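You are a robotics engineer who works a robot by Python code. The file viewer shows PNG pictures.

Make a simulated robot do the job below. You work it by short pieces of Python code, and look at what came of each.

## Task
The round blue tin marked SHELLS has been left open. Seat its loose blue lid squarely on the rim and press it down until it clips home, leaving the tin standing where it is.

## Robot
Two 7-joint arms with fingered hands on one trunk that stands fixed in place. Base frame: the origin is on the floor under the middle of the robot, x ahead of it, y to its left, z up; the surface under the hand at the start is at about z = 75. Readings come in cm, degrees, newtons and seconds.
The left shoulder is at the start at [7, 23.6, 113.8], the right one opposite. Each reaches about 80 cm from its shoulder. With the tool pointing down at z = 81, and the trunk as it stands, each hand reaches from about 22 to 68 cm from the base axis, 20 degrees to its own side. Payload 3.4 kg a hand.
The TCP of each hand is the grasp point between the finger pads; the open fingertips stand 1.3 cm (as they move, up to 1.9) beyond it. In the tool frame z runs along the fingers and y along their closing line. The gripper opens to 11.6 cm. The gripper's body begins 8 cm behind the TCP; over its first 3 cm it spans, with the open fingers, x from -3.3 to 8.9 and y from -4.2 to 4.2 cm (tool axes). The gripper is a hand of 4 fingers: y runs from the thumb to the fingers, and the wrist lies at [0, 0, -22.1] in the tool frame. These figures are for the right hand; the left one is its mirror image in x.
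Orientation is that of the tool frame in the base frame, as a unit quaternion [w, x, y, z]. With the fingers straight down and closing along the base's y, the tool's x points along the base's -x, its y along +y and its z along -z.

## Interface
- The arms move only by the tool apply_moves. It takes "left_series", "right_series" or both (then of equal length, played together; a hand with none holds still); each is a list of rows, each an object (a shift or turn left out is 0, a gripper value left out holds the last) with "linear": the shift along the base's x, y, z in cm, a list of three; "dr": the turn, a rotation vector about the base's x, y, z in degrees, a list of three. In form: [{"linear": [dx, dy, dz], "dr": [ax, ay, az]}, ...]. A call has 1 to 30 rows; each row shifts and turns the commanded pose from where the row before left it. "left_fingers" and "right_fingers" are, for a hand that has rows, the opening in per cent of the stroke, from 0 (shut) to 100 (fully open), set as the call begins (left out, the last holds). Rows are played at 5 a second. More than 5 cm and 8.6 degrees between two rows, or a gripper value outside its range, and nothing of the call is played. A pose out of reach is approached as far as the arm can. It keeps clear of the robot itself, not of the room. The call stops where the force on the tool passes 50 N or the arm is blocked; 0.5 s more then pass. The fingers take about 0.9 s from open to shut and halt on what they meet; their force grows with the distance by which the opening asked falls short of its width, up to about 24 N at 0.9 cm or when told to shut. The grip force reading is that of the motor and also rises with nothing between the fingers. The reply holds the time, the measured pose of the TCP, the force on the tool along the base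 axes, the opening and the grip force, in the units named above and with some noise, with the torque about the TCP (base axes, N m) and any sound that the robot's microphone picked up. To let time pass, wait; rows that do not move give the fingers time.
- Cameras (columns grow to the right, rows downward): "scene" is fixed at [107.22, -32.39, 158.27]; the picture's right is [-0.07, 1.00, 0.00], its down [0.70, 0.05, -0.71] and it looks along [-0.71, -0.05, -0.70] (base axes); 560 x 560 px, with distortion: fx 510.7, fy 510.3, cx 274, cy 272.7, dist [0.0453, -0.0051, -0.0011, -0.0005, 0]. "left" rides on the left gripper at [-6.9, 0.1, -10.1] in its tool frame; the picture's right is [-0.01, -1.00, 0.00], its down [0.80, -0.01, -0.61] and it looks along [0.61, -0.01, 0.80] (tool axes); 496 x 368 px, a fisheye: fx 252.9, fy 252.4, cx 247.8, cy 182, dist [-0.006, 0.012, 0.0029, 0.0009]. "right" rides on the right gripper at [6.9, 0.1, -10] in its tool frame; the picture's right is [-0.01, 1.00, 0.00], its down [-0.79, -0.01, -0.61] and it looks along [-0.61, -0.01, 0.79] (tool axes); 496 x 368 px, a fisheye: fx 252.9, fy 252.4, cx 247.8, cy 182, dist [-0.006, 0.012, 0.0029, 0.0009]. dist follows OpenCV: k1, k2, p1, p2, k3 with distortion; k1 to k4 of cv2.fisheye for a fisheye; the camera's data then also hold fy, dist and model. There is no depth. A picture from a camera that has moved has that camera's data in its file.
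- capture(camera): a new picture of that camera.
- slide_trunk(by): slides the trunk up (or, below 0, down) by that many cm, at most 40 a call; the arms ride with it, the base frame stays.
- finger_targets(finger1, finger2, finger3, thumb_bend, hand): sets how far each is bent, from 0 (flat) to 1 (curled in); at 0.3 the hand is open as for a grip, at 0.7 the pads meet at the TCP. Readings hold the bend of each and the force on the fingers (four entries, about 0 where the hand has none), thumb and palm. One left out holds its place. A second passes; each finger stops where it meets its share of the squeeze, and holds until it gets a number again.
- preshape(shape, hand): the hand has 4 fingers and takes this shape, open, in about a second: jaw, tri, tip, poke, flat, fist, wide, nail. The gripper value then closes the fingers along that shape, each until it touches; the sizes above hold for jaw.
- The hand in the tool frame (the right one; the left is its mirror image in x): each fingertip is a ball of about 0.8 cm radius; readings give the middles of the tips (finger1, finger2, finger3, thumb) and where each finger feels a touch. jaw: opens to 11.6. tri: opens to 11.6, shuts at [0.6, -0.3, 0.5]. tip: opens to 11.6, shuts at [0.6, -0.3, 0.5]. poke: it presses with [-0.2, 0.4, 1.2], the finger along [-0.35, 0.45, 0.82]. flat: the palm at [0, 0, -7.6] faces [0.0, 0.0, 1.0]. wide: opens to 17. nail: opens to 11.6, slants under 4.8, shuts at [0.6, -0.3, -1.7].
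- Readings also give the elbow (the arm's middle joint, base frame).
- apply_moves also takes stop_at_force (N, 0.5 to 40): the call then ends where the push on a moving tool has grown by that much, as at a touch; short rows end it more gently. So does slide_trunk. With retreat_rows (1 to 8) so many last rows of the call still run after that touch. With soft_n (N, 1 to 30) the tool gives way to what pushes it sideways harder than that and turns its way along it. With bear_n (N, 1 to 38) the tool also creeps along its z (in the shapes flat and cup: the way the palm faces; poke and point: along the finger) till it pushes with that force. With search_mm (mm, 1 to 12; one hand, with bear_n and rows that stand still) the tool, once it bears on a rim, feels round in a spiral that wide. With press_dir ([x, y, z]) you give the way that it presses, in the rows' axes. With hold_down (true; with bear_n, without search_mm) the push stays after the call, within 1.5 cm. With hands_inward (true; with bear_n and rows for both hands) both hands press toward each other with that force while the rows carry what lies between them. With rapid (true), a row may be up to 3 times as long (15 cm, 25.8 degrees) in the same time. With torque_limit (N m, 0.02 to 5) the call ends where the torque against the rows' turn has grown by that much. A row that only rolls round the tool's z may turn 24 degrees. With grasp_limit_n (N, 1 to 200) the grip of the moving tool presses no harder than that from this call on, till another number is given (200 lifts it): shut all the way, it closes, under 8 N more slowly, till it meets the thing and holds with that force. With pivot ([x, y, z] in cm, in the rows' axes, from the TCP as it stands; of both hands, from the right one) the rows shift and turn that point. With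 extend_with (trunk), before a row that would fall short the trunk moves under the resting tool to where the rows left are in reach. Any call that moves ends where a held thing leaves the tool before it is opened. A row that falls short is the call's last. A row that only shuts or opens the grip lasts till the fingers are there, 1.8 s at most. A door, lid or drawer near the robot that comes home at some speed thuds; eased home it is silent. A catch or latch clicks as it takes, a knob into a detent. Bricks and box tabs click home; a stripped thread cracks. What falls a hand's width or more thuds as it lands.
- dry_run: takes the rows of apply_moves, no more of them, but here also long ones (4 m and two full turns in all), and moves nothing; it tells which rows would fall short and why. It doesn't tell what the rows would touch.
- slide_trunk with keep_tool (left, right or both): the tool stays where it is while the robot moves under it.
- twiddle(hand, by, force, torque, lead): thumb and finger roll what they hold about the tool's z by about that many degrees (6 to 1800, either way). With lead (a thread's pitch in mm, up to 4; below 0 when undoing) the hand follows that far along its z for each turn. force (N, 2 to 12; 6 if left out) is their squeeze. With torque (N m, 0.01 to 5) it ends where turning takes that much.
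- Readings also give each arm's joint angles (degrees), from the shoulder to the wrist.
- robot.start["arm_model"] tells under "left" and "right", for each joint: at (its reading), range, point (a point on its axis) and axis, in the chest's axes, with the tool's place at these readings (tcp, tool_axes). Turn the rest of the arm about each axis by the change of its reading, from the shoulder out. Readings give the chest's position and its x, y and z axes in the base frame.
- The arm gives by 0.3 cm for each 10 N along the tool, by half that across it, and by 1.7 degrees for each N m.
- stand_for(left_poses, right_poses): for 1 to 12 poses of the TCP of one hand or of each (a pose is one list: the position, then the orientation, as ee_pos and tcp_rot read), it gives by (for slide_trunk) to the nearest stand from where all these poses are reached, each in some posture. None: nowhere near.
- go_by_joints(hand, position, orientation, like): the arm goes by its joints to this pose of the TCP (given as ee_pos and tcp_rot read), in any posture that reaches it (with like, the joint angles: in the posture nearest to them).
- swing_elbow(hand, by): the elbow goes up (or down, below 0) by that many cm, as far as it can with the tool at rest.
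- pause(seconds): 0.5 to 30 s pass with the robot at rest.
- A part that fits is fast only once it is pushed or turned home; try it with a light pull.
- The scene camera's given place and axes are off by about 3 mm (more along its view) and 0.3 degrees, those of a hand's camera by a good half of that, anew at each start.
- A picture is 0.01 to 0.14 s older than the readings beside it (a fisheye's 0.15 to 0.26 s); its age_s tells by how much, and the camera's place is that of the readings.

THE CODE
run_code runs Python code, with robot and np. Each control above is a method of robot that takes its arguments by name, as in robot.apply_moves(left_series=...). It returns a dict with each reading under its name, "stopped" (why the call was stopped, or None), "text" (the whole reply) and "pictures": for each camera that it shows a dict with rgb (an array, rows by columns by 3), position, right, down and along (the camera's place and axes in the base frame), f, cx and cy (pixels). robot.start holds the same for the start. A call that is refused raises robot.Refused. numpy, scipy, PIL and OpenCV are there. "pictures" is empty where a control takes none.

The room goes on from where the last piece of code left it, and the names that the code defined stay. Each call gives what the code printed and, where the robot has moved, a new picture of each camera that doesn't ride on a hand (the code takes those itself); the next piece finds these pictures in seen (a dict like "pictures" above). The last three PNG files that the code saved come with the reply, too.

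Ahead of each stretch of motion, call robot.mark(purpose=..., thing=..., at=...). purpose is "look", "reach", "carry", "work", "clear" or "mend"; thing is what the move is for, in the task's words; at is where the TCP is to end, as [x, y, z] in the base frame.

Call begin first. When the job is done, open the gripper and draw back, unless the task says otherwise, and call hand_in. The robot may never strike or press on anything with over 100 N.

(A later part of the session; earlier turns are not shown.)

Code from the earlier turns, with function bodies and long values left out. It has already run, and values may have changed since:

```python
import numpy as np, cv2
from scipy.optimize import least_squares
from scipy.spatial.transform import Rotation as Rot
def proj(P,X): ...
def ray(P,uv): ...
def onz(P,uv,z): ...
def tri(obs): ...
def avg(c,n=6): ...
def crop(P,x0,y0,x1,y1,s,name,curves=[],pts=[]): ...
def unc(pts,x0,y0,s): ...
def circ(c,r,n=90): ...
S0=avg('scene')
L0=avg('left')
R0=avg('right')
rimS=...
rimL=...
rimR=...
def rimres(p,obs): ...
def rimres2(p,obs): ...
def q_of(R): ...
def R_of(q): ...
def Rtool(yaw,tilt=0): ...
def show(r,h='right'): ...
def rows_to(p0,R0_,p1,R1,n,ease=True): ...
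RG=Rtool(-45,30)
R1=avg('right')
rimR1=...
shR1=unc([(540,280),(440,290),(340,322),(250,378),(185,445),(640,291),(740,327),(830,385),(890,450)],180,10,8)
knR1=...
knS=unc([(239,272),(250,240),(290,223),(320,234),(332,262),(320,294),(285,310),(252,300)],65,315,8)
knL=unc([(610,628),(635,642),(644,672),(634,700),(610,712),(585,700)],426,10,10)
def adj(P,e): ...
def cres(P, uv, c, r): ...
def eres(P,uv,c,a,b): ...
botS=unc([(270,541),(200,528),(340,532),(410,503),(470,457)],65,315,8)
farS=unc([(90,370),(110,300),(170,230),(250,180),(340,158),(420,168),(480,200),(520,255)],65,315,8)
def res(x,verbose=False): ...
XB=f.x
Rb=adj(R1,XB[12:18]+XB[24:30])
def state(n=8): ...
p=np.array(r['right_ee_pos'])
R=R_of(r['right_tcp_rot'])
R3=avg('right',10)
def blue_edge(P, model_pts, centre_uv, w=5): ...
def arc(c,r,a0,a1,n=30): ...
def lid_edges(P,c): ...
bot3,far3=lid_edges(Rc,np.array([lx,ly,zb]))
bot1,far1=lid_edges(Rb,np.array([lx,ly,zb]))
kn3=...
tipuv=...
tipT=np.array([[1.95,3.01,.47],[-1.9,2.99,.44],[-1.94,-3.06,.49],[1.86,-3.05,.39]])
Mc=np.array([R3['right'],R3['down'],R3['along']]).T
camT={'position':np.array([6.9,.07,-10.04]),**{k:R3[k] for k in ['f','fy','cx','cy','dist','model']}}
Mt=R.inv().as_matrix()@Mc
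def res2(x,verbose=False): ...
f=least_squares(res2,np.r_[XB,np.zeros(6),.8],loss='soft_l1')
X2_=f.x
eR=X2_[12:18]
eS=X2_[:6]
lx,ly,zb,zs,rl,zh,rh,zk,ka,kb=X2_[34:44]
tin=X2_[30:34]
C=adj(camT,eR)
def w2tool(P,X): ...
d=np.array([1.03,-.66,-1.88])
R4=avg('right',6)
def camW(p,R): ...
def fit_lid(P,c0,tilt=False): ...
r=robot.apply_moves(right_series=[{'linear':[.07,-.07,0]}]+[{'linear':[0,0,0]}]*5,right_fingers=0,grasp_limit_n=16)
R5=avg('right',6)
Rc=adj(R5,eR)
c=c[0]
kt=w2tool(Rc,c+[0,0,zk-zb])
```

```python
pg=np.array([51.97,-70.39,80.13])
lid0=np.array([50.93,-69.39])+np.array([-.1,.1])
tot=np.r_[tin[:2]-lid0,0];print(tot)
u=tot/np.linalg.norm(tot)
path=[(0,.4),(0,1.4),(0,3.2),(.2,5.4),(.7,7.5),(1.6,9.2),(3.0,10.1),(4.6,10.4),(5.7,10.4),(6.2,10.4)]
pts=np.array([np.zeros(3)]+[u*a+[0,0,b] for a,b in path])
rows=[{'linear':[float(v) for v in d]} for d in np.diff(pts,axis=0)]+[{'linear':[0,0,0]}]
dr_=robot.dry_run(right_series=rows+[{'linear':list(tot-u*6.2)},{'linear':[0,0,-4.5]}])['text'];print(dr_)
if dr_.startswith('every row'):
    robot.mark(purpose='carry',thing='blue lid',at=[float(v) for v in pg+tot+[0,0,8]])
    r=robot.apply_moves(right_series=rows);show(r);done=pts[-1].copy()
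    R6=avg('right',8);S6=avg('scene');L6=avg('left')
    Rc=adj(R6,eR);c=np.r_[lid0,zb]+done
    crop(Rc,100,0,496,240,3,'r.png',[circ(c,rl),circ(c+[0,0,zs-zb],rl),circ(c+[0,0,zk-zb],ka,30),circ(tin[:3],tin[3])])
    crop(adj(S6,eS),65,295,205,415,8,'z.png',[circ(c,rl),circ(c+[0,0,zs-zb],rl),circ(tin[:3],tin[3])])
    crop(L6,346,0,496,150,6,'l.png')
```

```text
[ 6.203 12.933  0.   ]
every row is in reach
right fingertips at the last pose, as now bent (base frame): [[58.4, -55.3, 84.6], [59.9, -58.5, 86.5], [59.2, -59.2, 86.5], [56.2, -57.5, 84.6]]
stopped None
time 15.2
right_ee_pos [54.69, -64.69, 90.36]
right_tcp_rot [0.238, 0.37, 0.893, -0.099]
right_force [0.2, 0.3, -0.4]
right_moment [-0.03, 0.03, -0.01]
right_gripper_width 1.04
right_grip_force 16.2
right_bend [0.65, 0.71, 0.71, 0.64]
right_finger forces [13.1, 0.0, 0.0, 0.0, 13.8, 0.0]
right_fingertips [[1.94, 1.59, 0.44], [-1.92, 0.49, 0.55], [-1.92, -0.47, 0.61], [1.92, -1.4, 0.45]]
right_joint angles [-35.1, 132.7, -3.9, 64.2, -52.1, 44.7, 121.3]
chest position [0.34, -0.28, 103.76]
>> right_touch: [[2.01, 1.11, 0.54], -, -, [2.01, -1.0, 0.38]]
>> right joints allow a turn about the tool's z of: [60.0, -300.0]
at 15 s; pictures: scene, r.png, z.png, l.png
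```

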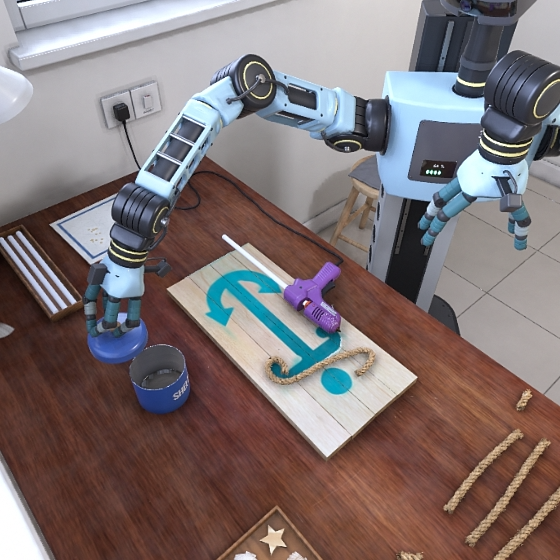

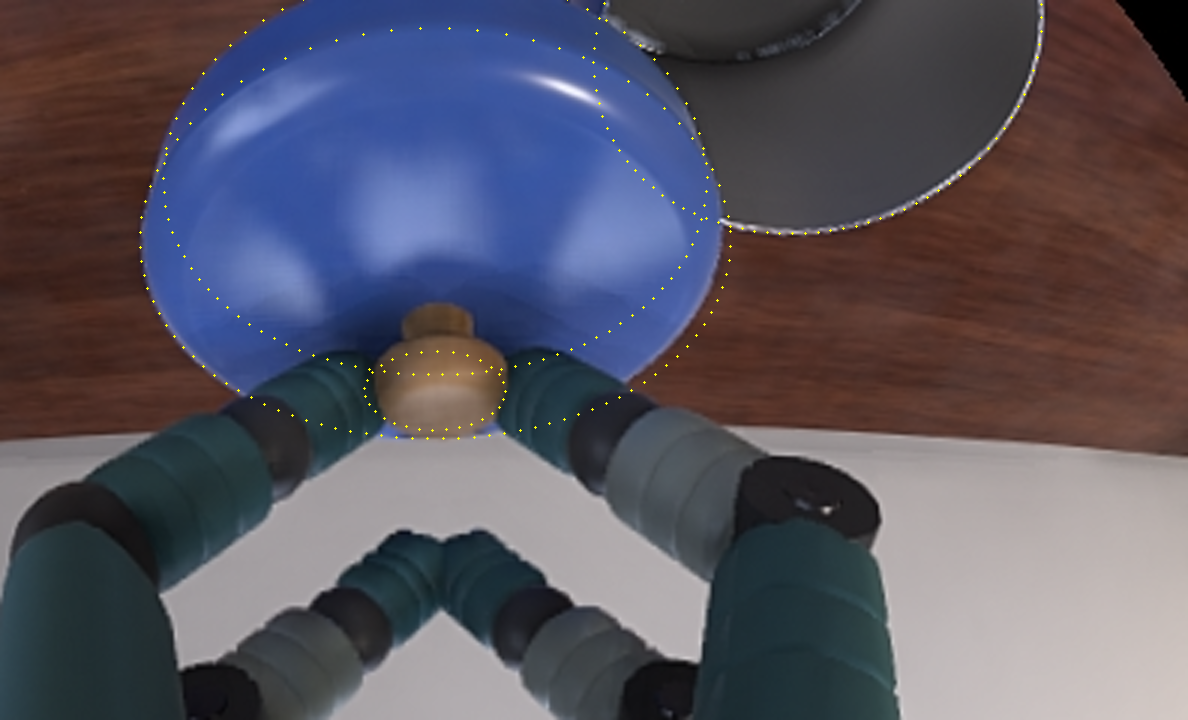

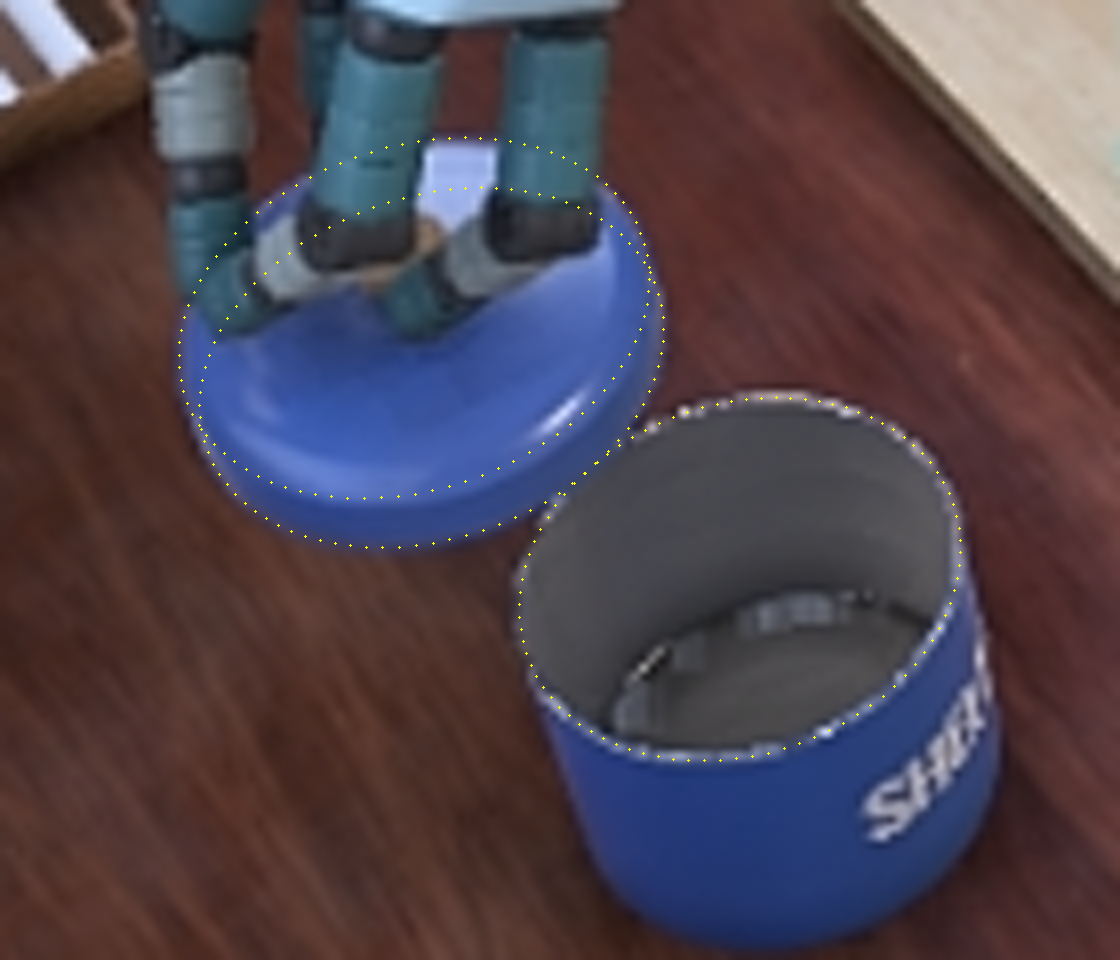

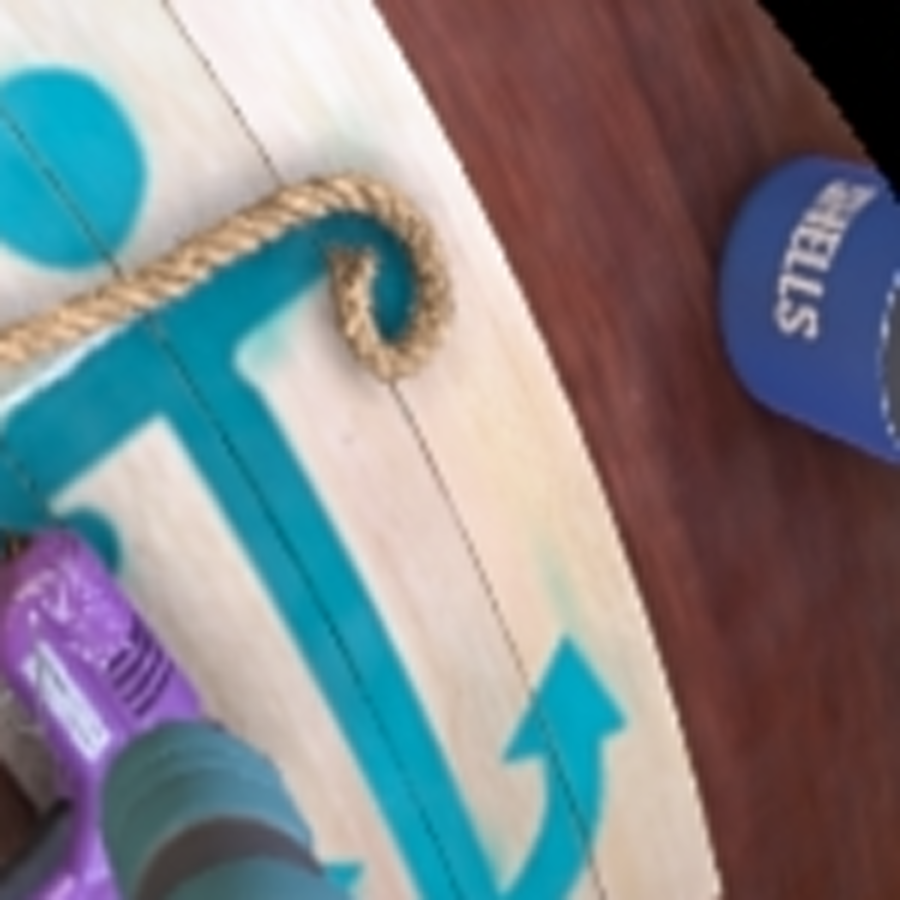

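```python
crop(Rc,130,0,360,160,5,'r.png')
crop(Rc,280,0,470,100,6,'t.png')
crop(S6,80,305,160,375,14,'z.png')
```

```text
at 15 s; pictures: r.png, t.png, z.png
```

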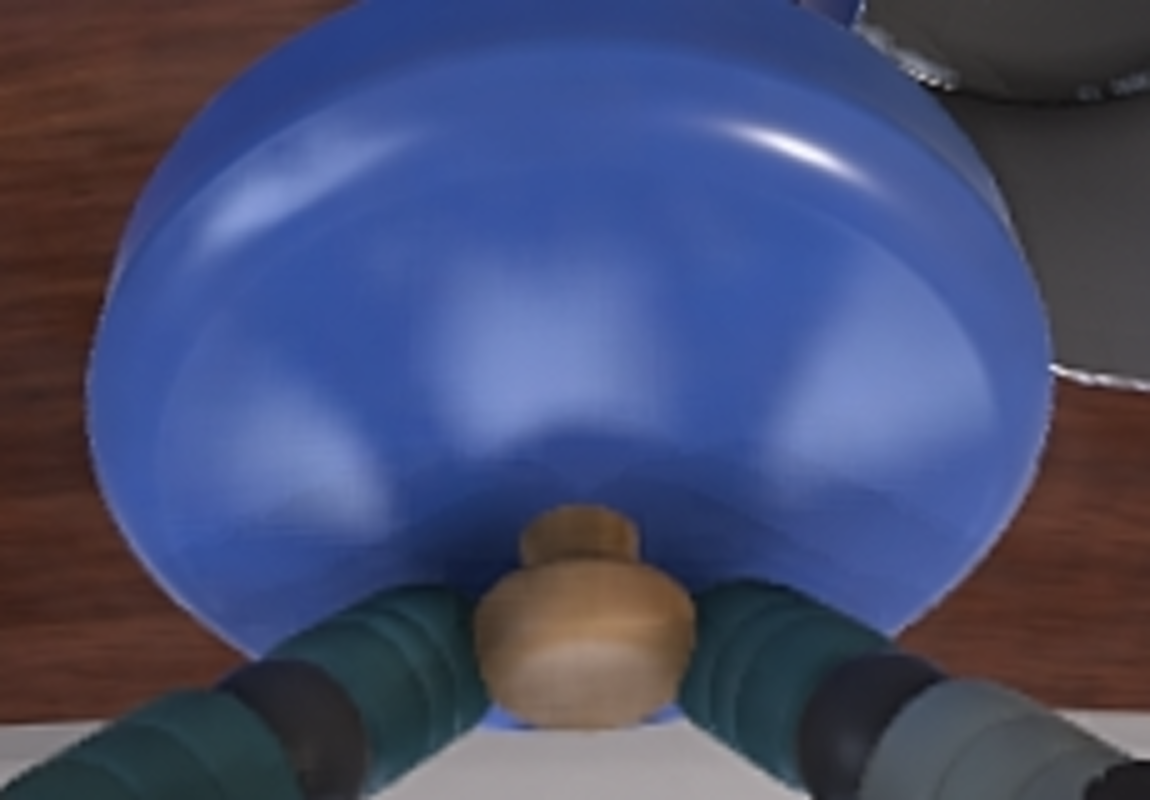

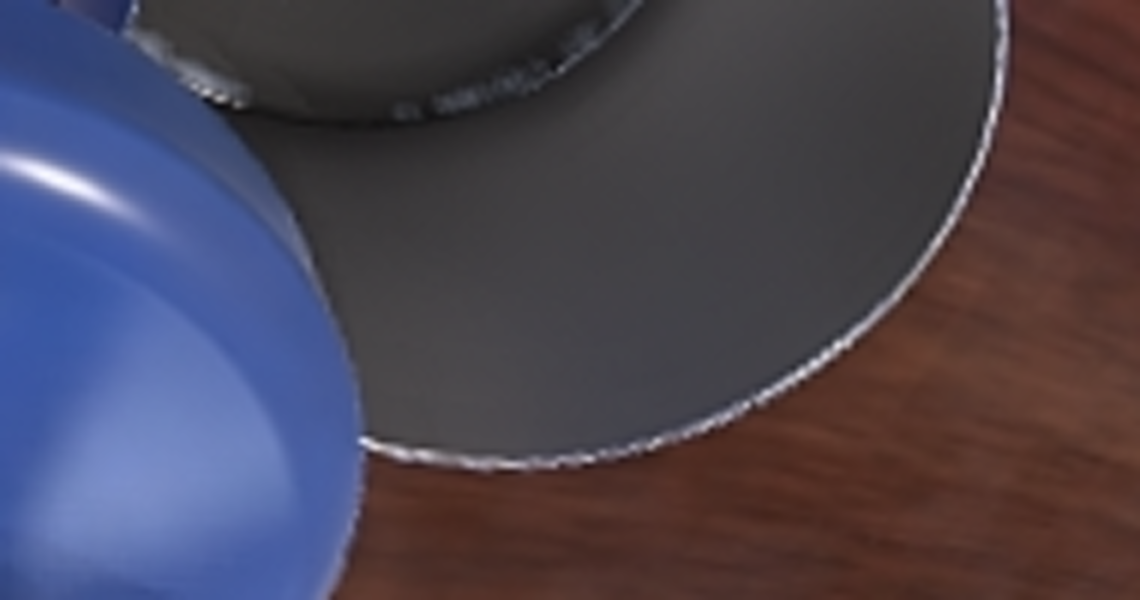

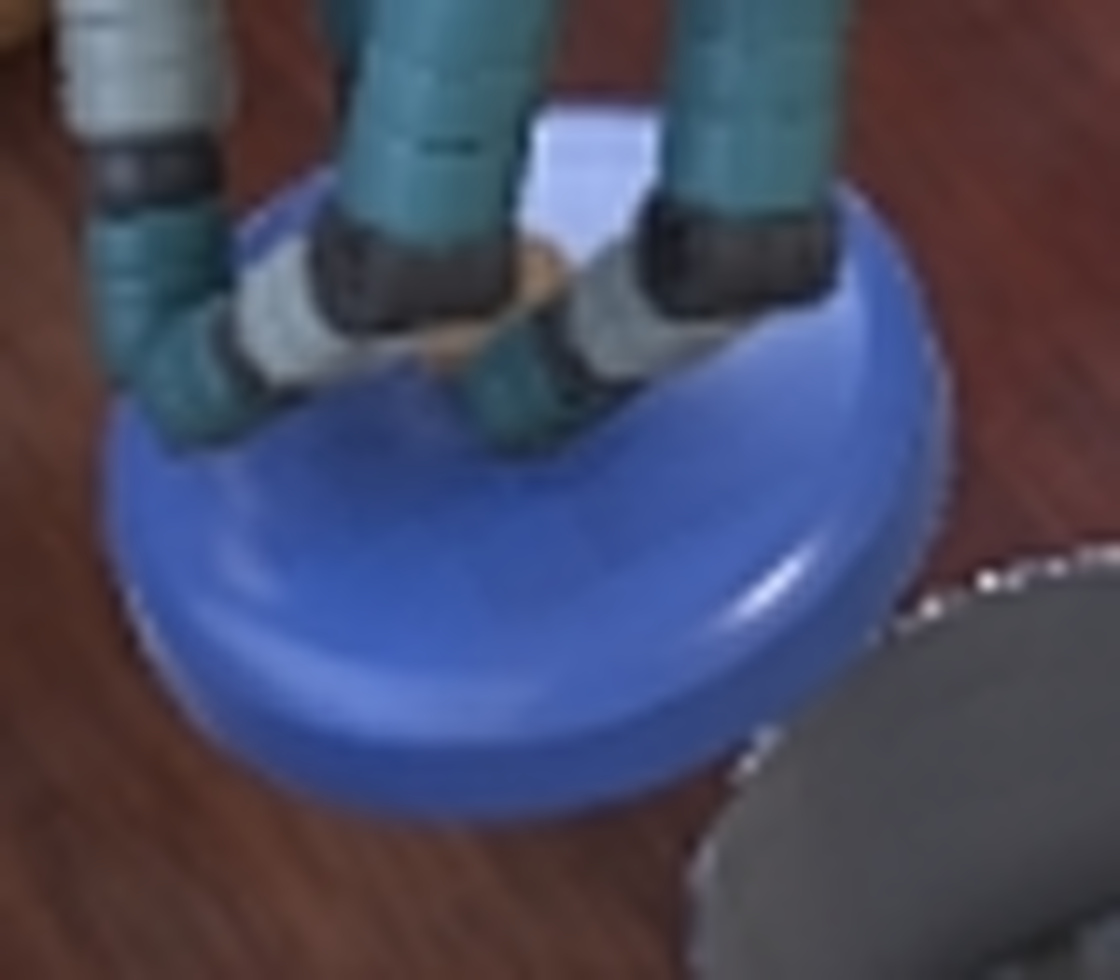

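```python
def inlid(P,c,rv):
    # camera expressed in the lid's frame (origin at the middle of its lower edge)
    Ri=Rot.from_rotvec([rv[0],rv[1],0],degrees=True).inv();Q=dict(P)
    Q['position']=Ri.apply(P['position']-c)
    for k in ['right','down','along']:Q[k]=Ri.apply(P[k])
    return Q
H=zs-zb;O=np.zeros(3)
bot6=unc([(355,0),(300,33),(240,81),(190,135),(150,190),(795,0),(855,37),(925,92),(970,148)],130,0,5)
far6=unc([(92,365),(87,410),(95,470),(120,530),(165,590),(215,633),(245,655),(505,729),(665,722),(900,636),(960,587),(1010,525),(1042,460),(1054,390),(1047,330)],130,0,5)
sk6=unc([(570,40),(480,46),(390,72),(300,115),(200,190),(670,49),(760,76),(850,122),(930,183)],130,0,5)
kn6=unc([(474,635),(482,680),(510,712),(580,730),(650,712),(685,672),(696,628),(682,595),(645,567),(520,570),(487,598)],130,0,5)
rim6=unc([(1003,5),(1002,60),(990,130),(962,205),(920,270),(880,313),(835,350),(770,397),(700,428),(630,451),(560,461),(490,464),(420,457),(370,443),(131,15)],280,0,6)
botS6=unc([(230,752),(300,797),(390,820),(480,825),(570,815),(660,790),(720,764),(880,632),(925,560)],80,305,14)
farS6=unc([(103,510),(108,440),(260,212),(320,175),(550,103),(640,103),(860,195),(910,262),(943,350)],80,305,14)
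Sc=adj(S6,eS)
def res3(x,verbose=False,useS=True):
    c=x[:3];rv=x[3:5];n=x[5:11]
    Rc=adj(R6,eR+n);Q=inlid(Rc,c,rv);Qs=inlid(Sc,c,rv)
    o={'bot':cres(Q,bot6,O,rl)/.6,'far':cres(Q,far6,O+[0,0,H],rl)/.5,'sk':cres(Q,sk6,O+[0,0,H],rl)/1.5,'kn':eres(Q,kn6,O+[0,0,zk-zb],ka,kb)/.7,
       'rim':cres(Rc,rim6,tin[:3],tin[3])/.4,'pr':n/[.09,.09,.09,.12,.12,.12]}
    if useS: o['bS']=cres(Qs,botS6,O,rl)/.5;o['fS']=cres(Qs,farS6,O+[0,0,H],rl)/.5
    if verbose:
        for k_,v in o.items(): print(k_,len(v),np.mean(v).round(2),np.sqrt(np.mean(v**2)).round(2),end='; ')
    return np.concatenate(list(o.values()))
for useS in [False,True]:
    f=least_squares(res3,np.r_[c,0,0,np.zeros(6)],kwargs={'useS':useS});res3(f.x,True,useS)
    print('\n',f.x,np.sqrt(np.diag(np.linalg.inv(f.jac.T@f.jac))))
X3=f.x;c6=X3[:3];rv6=np.r_[X3[3:5],0]
print('tilt about radial',rv6@[.7071,-.7071,0],'about closing line',rv6@[.7071,.7071,0])
Rc=adj(R6,eR+X3[5:]);Q=inlid(Rc,c6,rv6)
crop(Q,130,0,360,160,5,'r.png',[circ(O,rl),circ(O+[0,0,H],rl),circ(O+[0,0,zh-zb],rh),circ(O+[0,0,zk-zb],ka,30)])
crop(inlid(Sc,c6,rv6),80,305,160,375,14,'z.png',[circ(O,rl),circ(O+[0,0,H],rl),circ(O+[0,0,zh-zb],rh)])
print('lid in tool',w2tool(Rc,c6))
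```

```text
bot 9 -0.26 0.9; far 15 -0.13 0.4; sk 9 0.45 1.25; kn 11 -0.91 1.0; rim 15 0.07 0.44; pr 6 -0.1 0.44; 
 [ 53.529 -63.907  85.191  -2.184   0.819  -0.066   0.059  -0.035  -0.011  -0.011   0.005] [0.037 0.021 0.038 0.228 0.229 0.035 0.038 0.042 0.111 0.114 0.111]
bot 9 0.02 0.83; far 15 -0.06 0.46; sk 9 0.55 1.3; kn 11 -0.94 1.02; rim 15 0.15 0.6; pr 6 -0.54 0.81; bS 9 -0.2 0.51; fS 9 -0.23 1.27; 
 [ 53.49  -63.856  85.203  -2.254   0.798  -0.036   0.015  -0.095  -0.137  -0.133   0.037] [0.021 0.018 0.025 0.223 0.22  0.033 0.033 0.027 0.106 0.107 0.108]
tilt about radial -2.1581201068086 about closing line -1.030125834239652
lid in tool [ 3.95  -0.165  3.83 ]
at 15 s; pictures: r.png, z.png
```

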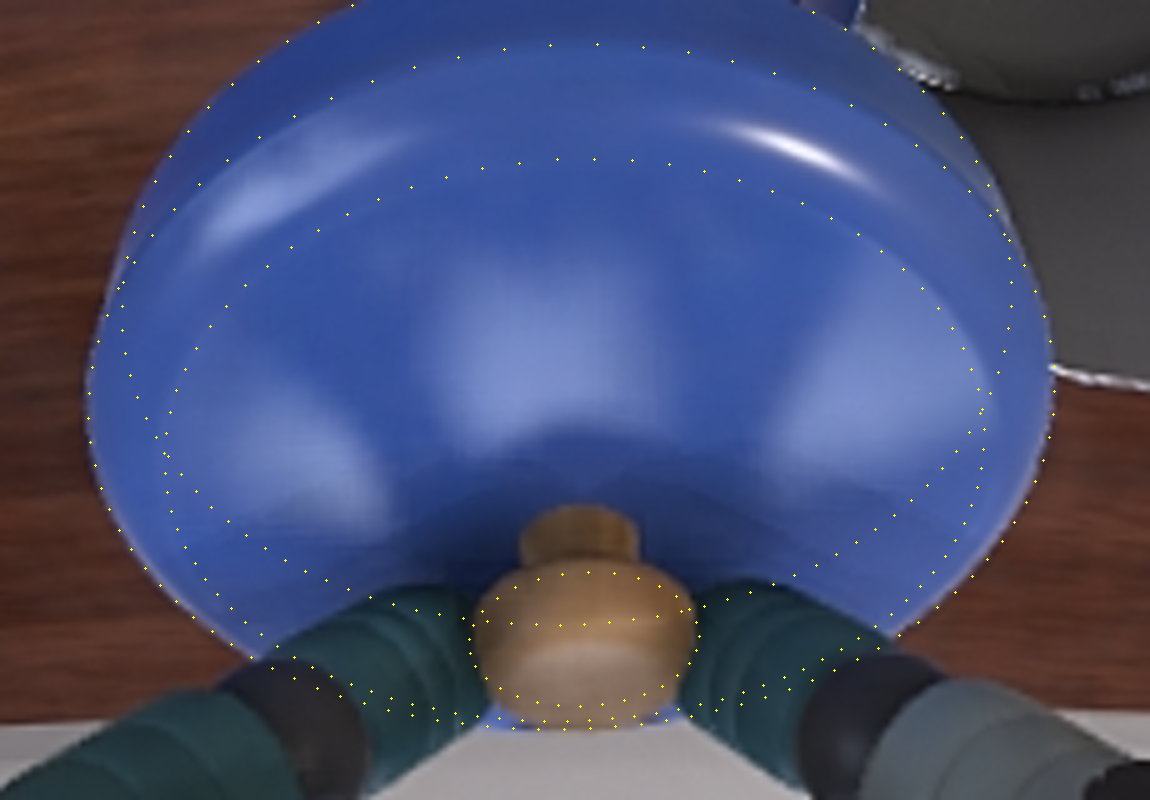

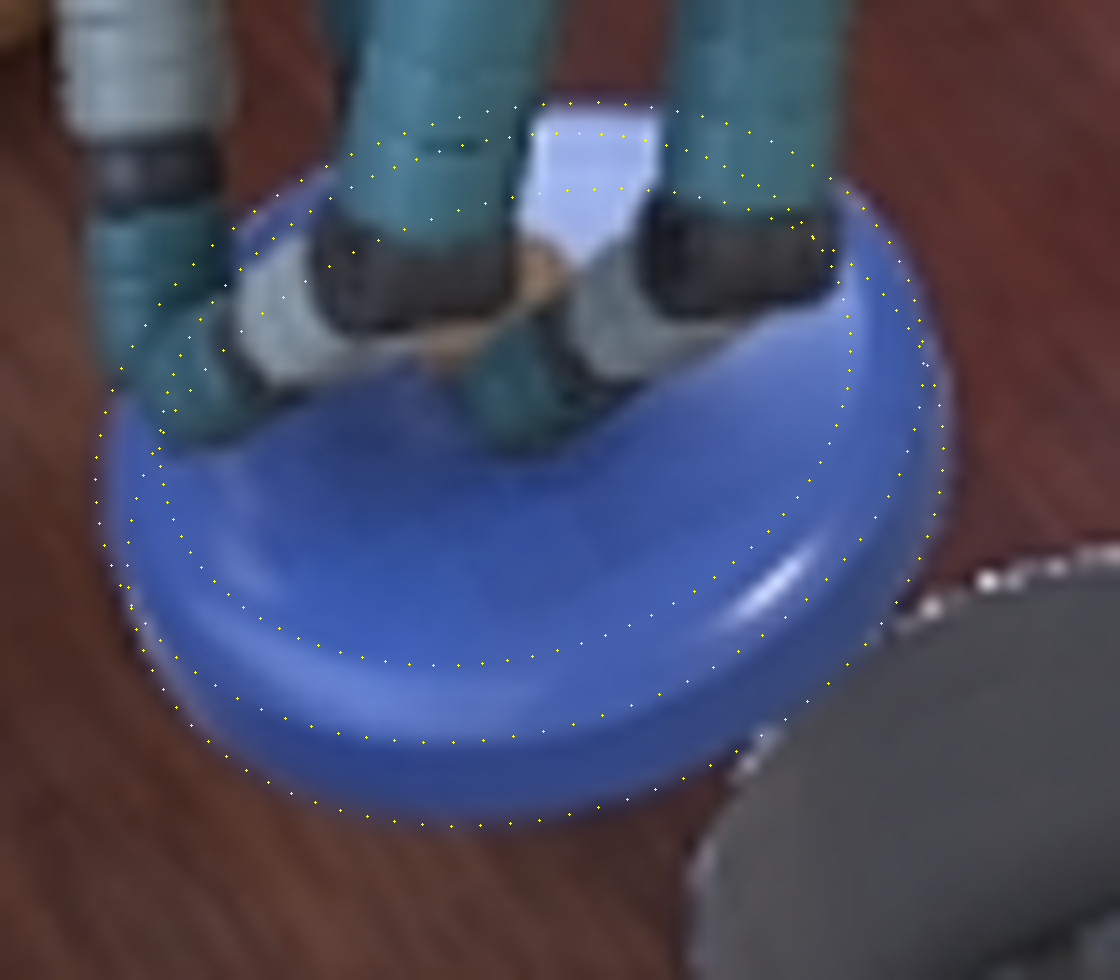

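```python
piv=RG.apply([3.95,-.165,3.83]);print(piv)
dxy=tin[:2]-np.array([53.51,-63.87])
t=np.linspace(0,1,8);s=3*t**2-2*t**3
zs_=np.array([0,0,0,-.1,-.4,-.9,-1.35,-1.6])
rows=[{'linear':[float(dxy[0]*k),float(dxy[1]*k),float(z)],'dr':[2.2*k,-.8*k,0]} for k,z in zip(np.diff(s),np.diff(zs_))]+[{'linear':[0,0,0]}]*3
robot.mark(purpose='carry',thing='blue lid',at=[float(v) for v in np.r_[tin[:2],82]-piv])
r=robot.apply_moves(right_series=rows,pivot=[float(v) for v in piv]);show(r)
R7=avg('right',8);S7=avg('scene',8)
Rc=adj(R7,eR);Sc=adj(S7,eS);c=np.r_[tin[:2],83.6]
crop(Rc,130,0,360,160,5,'r.png',[circ(c,rl),circ(c+[0,0,H],rl),circ(c+[0,0,zk-zb],ka,30)])
crop(Sc,115,320,205,420,10,'z.png',[circ(c,rl),circ(c+[0,0,H],rl)])
crop(Sc,115,320,205,420,10,'t.png')
```

```text
[-1.181  0.948 -5.292]
stopped None
time 17.4
right_ee_pos [58.15, -57.51, 88.94]
right_tcp_rot [0.237, 0.376, 0.892, -0.08]
right_force [0.3, -0.3, -0.9]
right_moment [-0.02, -0.02, -0.02]
right_gripper_width 1.04
right_grip_force 16.1
right_bend [0.65, 0.71, 0.71, 0.64]
right_finger forces [13.0, 0.0, 0.1, 0.2, 13.6, 0.1]
right_fingertips [[1.83, 1.46, 0.39], [-1.92, 0.49, 0.55], [-1.92, -0.47, 0.61], [1.92, -1.4, 0.45]]
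right_joint angles [-38.8, 134.8, 5.3, 70.4, -61.2, 45.3, 136.3]
chest position [0.37, -0.25, 103.66]
>> right_mean force: [0.54, 0.24, -0.98]
>> right_touch: [[2.02, 1.1, 0.52], -, -, [2.03, -1.02, 0.44]]
>> right joints allow a turn about the tool's z of: [40.0, -310.0]
at 17 s; pictures: scene, r.png, z.png, t.png
```

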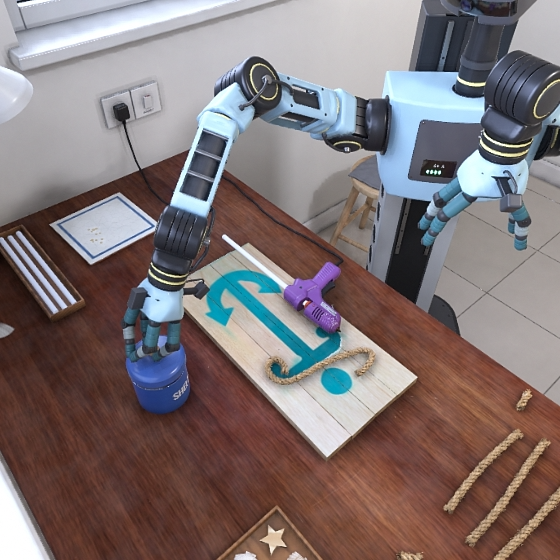

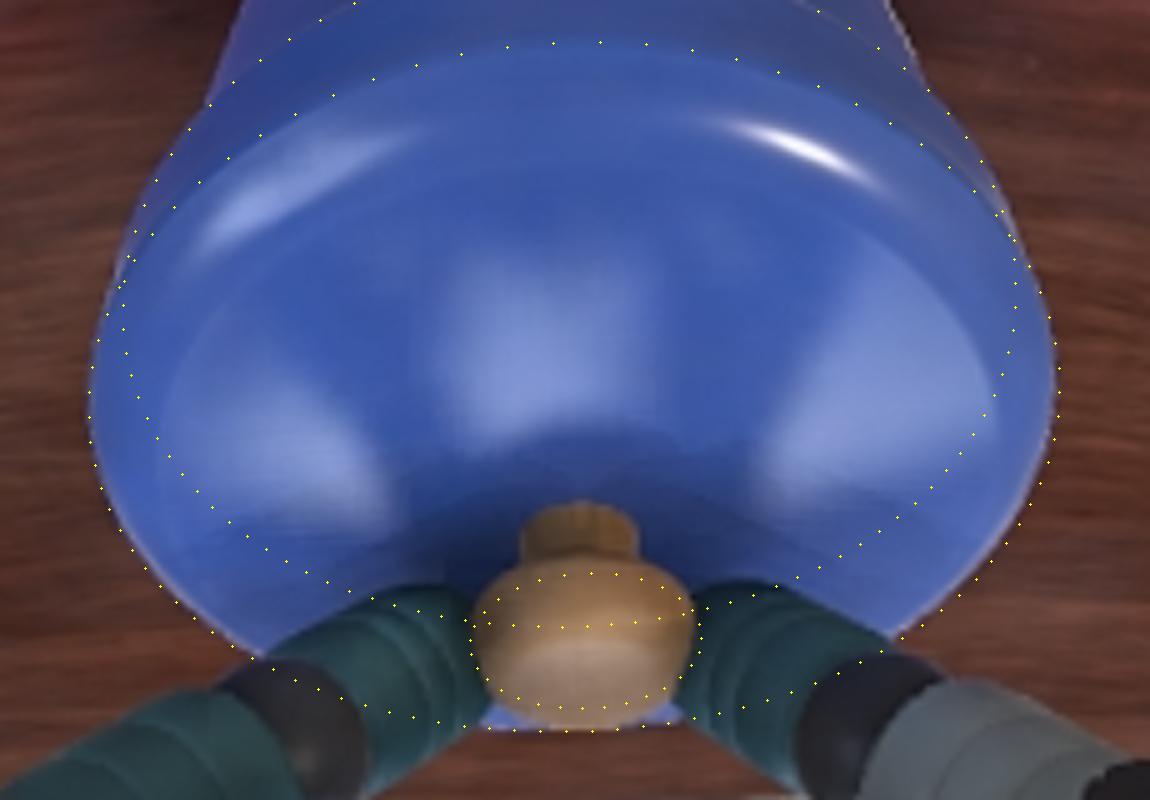

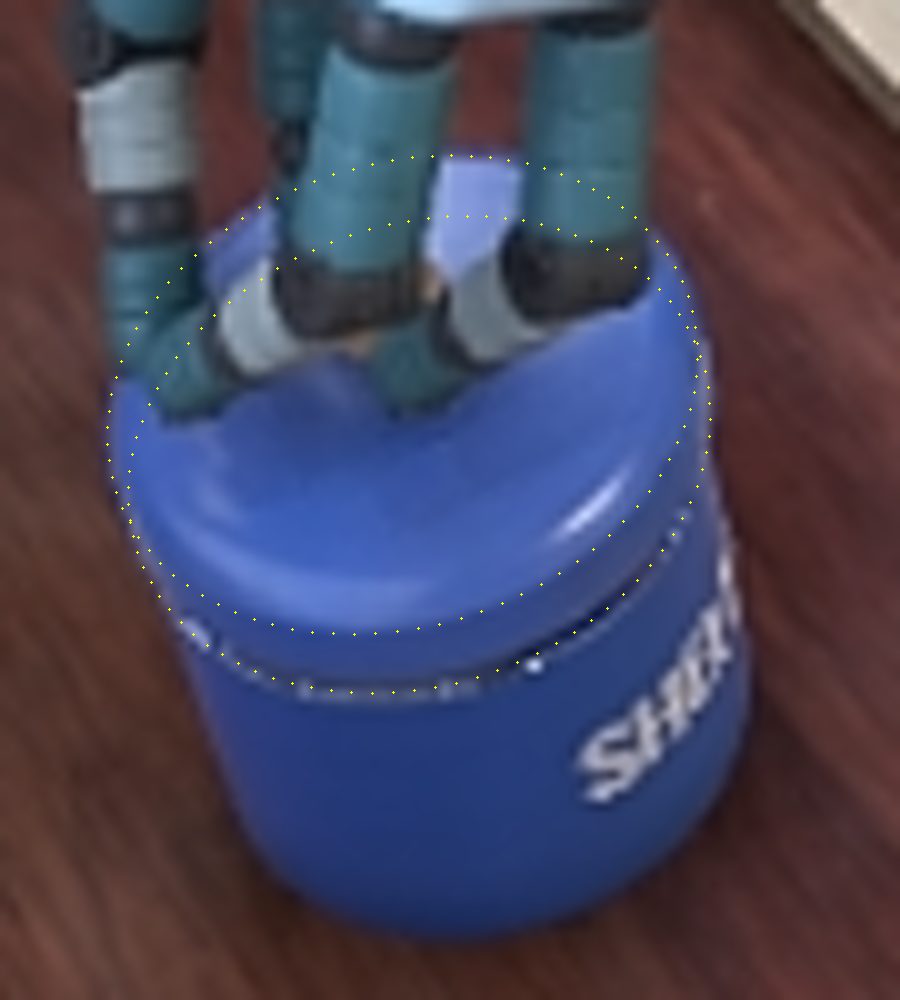

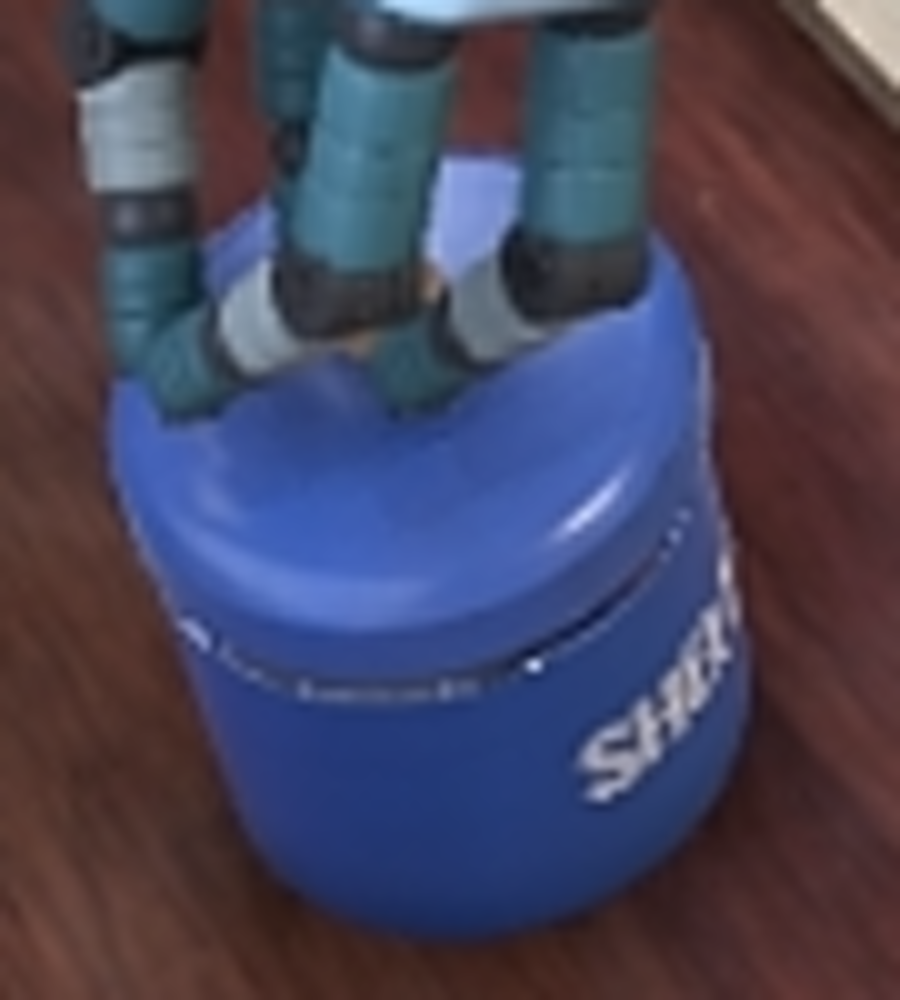

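```python
def cylres(P,uv,cxy,r):
    d=ray(P,uv);h=d[:,:2]/np.linalg.norm(d[:,:2],axis=1,keepdims=True);o=np.array(cxy)-P['position'][:2]
    return np.abs(h[:,0]*o[1]-h[:,1]*o[0])-r
def sil(P,cxy,r,z0,z1,w=4):
    o=P['position'][:2]-cxy;a=np.arctan2(o[1],o[0]);b=np.arccos(r/np.linalg.norm(o));out=[]
    for sg in (1,-1):
        q=cxy+r*np.array([np.cos(a+sg*b),np.sin(a+sg*b)]);zz=np.linspace(z0,z1,30)
        out.append(blue_edge2(P,np.c_[np.tile(q,(30,1)),zz],proj(P,np.r_[cxy,(z0+z1)/2])[0],w))
    return out
def blue_edge2(P,model_pts,centre_uv,w=4):
    im=P['rgb'].astype(np.float32);g=im[...,2]
    out=[];uv=proj(P,model_pts)
    for i in range(1,len(uv)-1):
        t=uv[i+1]-uv[i-1];n=np.array([t[1],-t[0]]);n/=np.linalg.norm(n)
        if n@(uv[i]-centre_uv)<0:n=-n
        s=np.arange(-w,w+.01,.1);q=uv[i]+s[:,None]*n
        if q[:,0].min()<0 or q[:,1].min()<0 or q[:,0].max()>im.shape[1]-1 or q[:,1].max()>im.shape[0]-1: continue
        v=cv2.remap(g,q[:,0].astype(np.float32)[None],q[:,1].astype(np.float32)[None],cv2.INTER_CUBIC)[0]
        dv=np.gradient(cv2.GaussianBlur(v[None],(0,0),3)[0]);k=np.argmin(dv)
        if v[:8].mean()-v[-8:].mean()<15: continue
        out.append(q[k])
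    return np.array(out)
Rb=adj(R1,eR+X2_[24:30])
a,b=sil(Rb,tin[:2],4.78,76.5,82.5)
print(len(a),len(b),cylres(Rb,a,tin[:2],0).round(2),cylres(Rb,b,tin[:2],0).round(2))
Rc=adj(R7,eR)
a7,b7=sil(Rc,tin[:2],4.78,77,82.3)
print(len(a7),len(b7),cylres(Rc,a7,tin[:2],0).round(2),cylres(Rc,b7,tin[:2],0).round(2))
crop(Rc,130,0,360,60,5,'r.png',pts=list(a7)+list(b7))
crop(Rb,340,0,496,155,6,'t.png',pts=list(a)+list(b))
def lidpose(P,c0):
    x=np.r_[c0,0,0]
    for it in range(2):
        Q=inlid(P,x[:3],x[3:5]);cu=proj(Q,O+[0,0,1])[0]
        fa=np.vstack([blue_edge2(Q,arc(O+[0,0,H],rl,-45+s*55,-45+s*108,20),cu) for s in (1,-1)]+[unc([(495,729),(672,723)],130,0,5)])
        bo=np.vstack([blue_edge2(Q,arc(O,rl,135+s*48,135+s*60,8),cu) for s in (1,-1)])
        f=least_squares(lambda x:np.r_[cres(inlid(P,x[:3],x[3:5]),fa,O+[0,0,H],rl),cres(inlid(P,x[:3],x[3:5]),bo,O,rl),eres(inlid(P,x[:3],x[3:5]),kn6,O+[0,0,zk-zb],ka,kb)],x,loss='soft_l1',f_scale=.5);x=f.x
    return x,np.std(f.fun)
print(lidpose(Rc,c))
```

```text
28 28 [4.82 4.83 4.82 4.81 4.83 4.84 4.81 4.84 4.84 4.88 4.85 4.84 4.87 4.93 4.88 4.72 4.9  4.89 4.91 4.89 4.88 4.9  4.86 4.86 4.91 4.53 4.58 4.72] [4.83 4.84 4.82 4.82 4.83 4.84 4.83 4.81 4.83 4.84 4.86 4.87 4.84 4.87 4.86 4.87 4.87 4.85 4.86 4.83 4.83 4.84 4.82 4.82 4.82 4.82 4.59 4.67]
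22 16 [4.75 4.74 4.76 4.75 4.75 4.74 4.76 4.75 4.75 4.74 4.74 4.74 4.74 4.74 4.74 4.76 4.8  4.84 4.87 4.89 4.91 4.94] [4.85 4.84 4.86 4.85 4.87 4.84 4.86 4.83 4.82 4.81 4.81 4.82 4.83 4.88 4.9  4.91]
(array([ 56.989, -56.343,  83.526,   0.838,   0.989]), np.float64(0.633520851865223))
at 17 s; pictures: r.png, t.png
```

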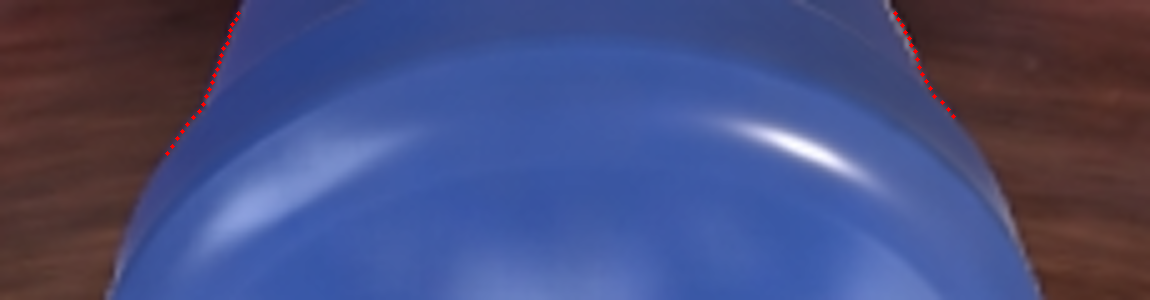

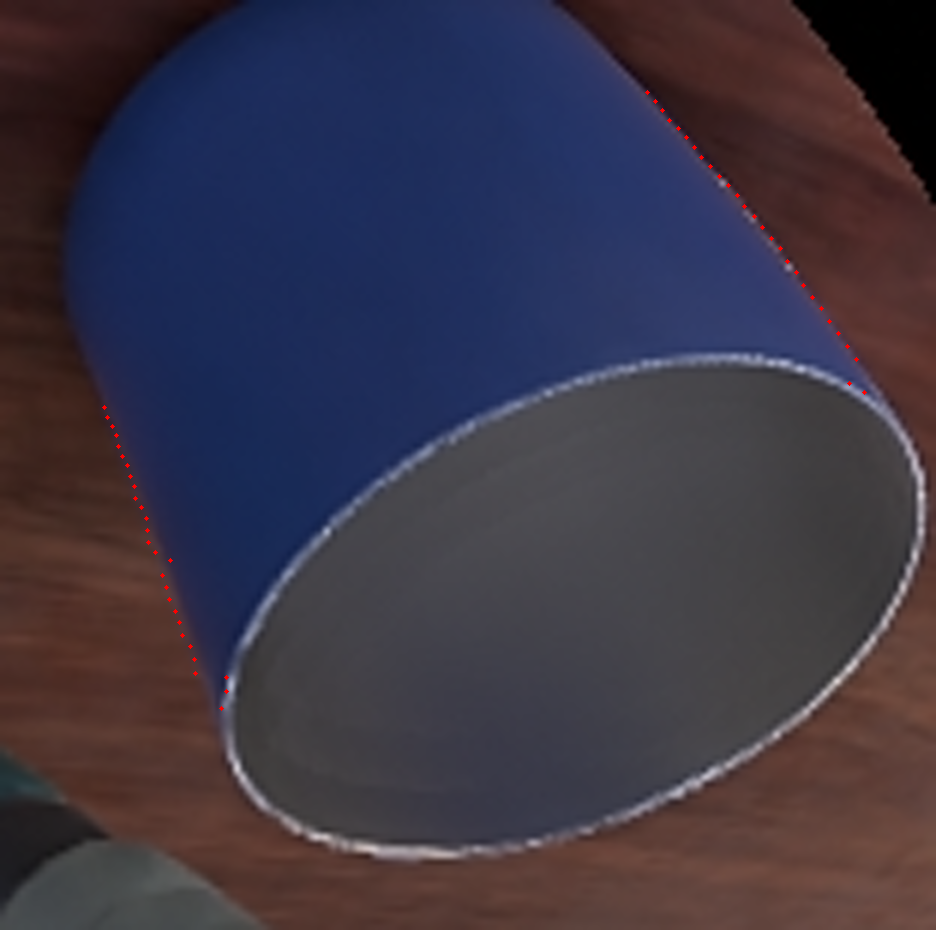

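```python
robot.mark(purpose='carry',thing='blue lid',at=[58.25,-57.5,87.1])
rows=[{'linear':[.1,.01,-.15]}]+[{'linear':[0,0,-.25]}]*9
r=robot.apply_moves(right_series=rows,stop_at_force=5);show(r)
R8=avg('right',6);S8=avg('scene',8)
Rc=adj(R8,eR);Sc=adj(S8,eS)
x8,sd_=lidpose(Rc,np.r_[tin[:2],83.55+r['right_ee_pos'][2]-88.94]);print(x8,sd_)
crop(Rc,130,0,360,160,5,'r.png')
crop(Sc,115,320,205,420,10,'z.png')
```

```text
stopped None
time 19.8
right_ee_pos [58.17, -57.46, 86.65]
right_tcp_rot [0.237, 0.375, 0.893, -0.079]
right_force [-1.0, -0.1, 2.8]
right_moment [0.01, 0.03, -0.01]
right_gripper_width 1.05
right_grip_force 15.6
right_bend [0.65, 0.71, 0.71, 0.64]
right_finger forces [14.8, 0.0, 0.0, 0.0, 16.1, 0.1]
right_fingertips [[1.83, 1.46, 0.39], [-1.92, 0.49, 0.55], [-1.92, -0.47, 0.61], [1.92, -1.4, 0.45]]
right_joint angles [-42.0, 135.0, 5.4, 70.2, -61.3, 42.5, 137.4]
chest position [0.23, -0.22, 103.94]
>> right_touch: [[2.03, 1.02, 0.52], -, -, [1.91, -1.02, 0.36]]
>> right joints allow a turn about the tool's z of: [40.0, -310.0]
[ 57.085 -56.329  81.349   0.09    0.99 ] 0.5571774378442249
at 20 s; pictures: scene, r.png, z.png
```

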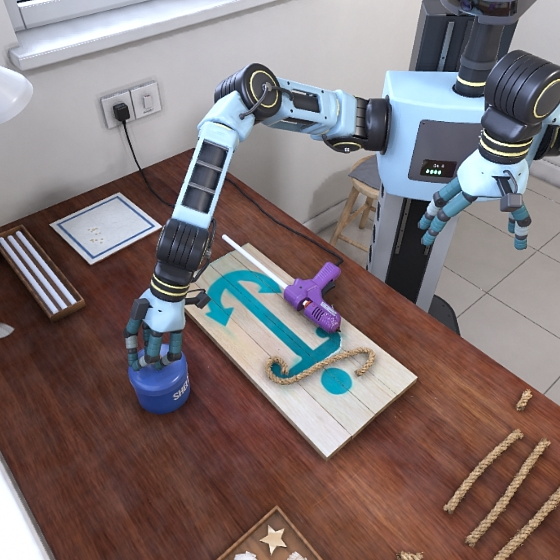

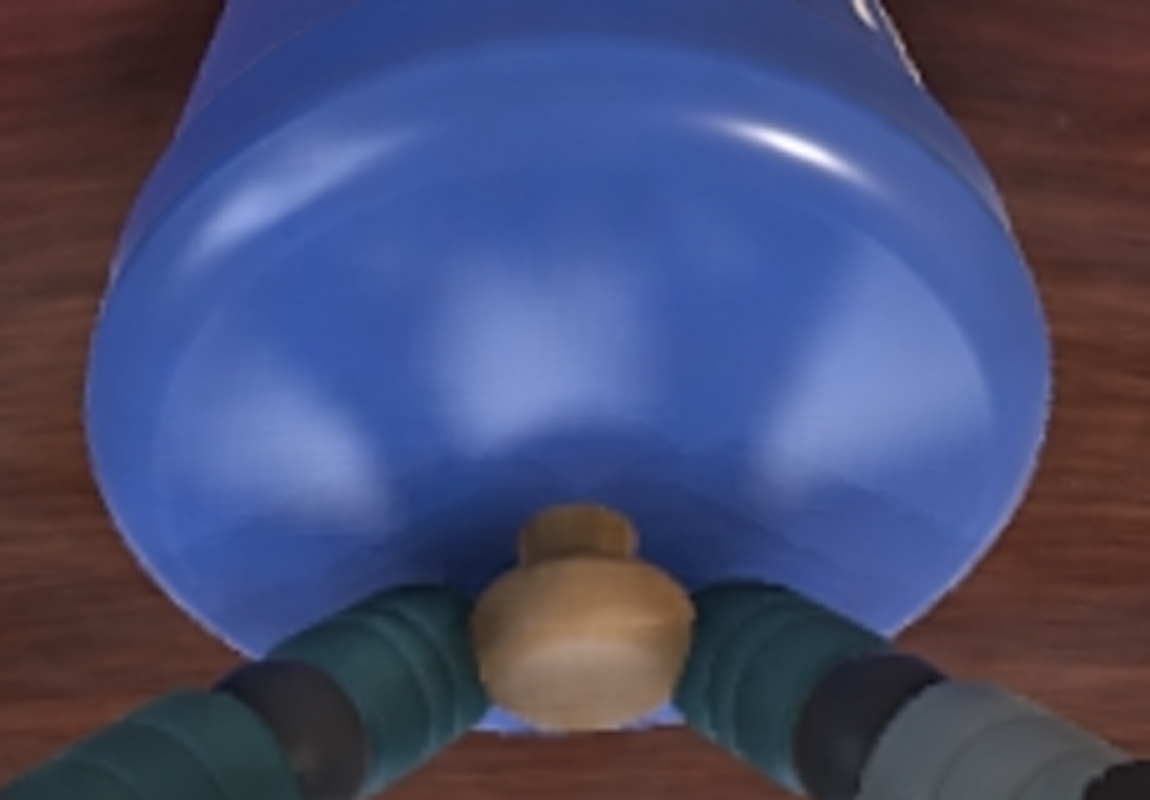

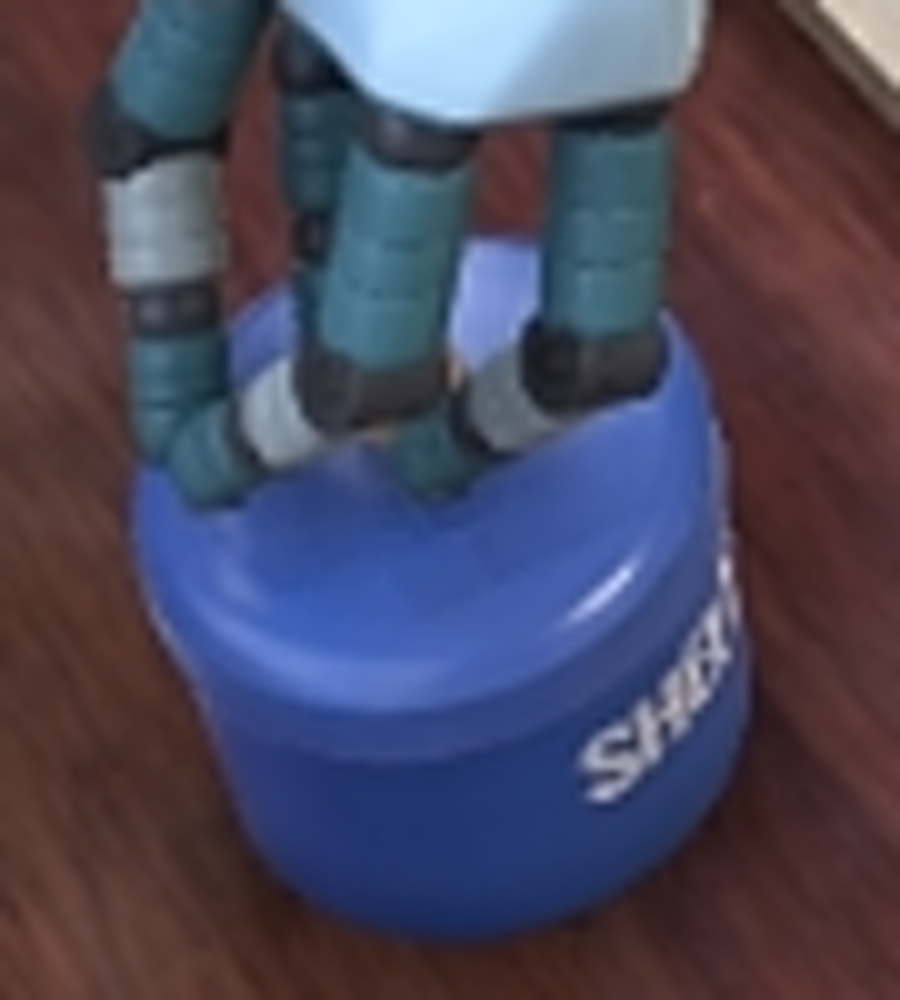

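```python
robot.mark(purpose='work',thing='blue lid',at=[58.2,-57.5,86.0])
r=robot.apply_moves(right_series=[{'linear':[0,0,-.12]}]*12,stop_at_force=22,grasp_limit_n=24);show(r)
R9=avg('right',6);S9=avg('scene',8)
Rc=adj(R9,eR);Sc=adj(S9,eS)
crop(Rc,130,0,360,160,5,'r.png')
crop(Sc,115,320,205,420,10,'z.png')
```

```text
stopped stopped in row 12 (right hand): the force on the tool changed by as much as was asked; the commanded pose now lies on the row's line, as far along as the tool got
time 22.8
right_ee_pos [58.31, -57.3, 86.46]
right_tcp_rot [0.238, 0.375, 0.893, -0.078]
right_force [0.0, -2.1, 7.4]
right_moment [0.11, 0.04, 0.03]
right_gripper_width 1.16
right_grip_force 24.2
right_bend [0.66, 0.71, 0.71, 0.63]
right_finger forces [23.8, 0.0, 0.0, 0.0, 25.3, 0.0]
right_fingertips [[1.83, 1.46, 0.39], [-1.92, 0.49, 0.55], [-1.92, -0.47, 0.61], [1.92, -1.48, 0.27]]
right_joint angles [-42.6, 135.0, 5.6, 69.7, -60.8, 42.5, 136.9]
chest position [0.17, -0.13, 103.75]
>> right_touch: [[1.96, 1.02, 0.36], -, -, [1.92, -1.18, 0.32]]
>> right joints allow a turn about the tool's z of: [40.0, -310.0]
>> heard: snap
>> stopped in row 12 (right hand): the force on the tool changed by as much as was asked; the commanded pose now lies on the row's line, as far along as the tool got
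at 23 s; pictures: scene, r.png, z.png
```

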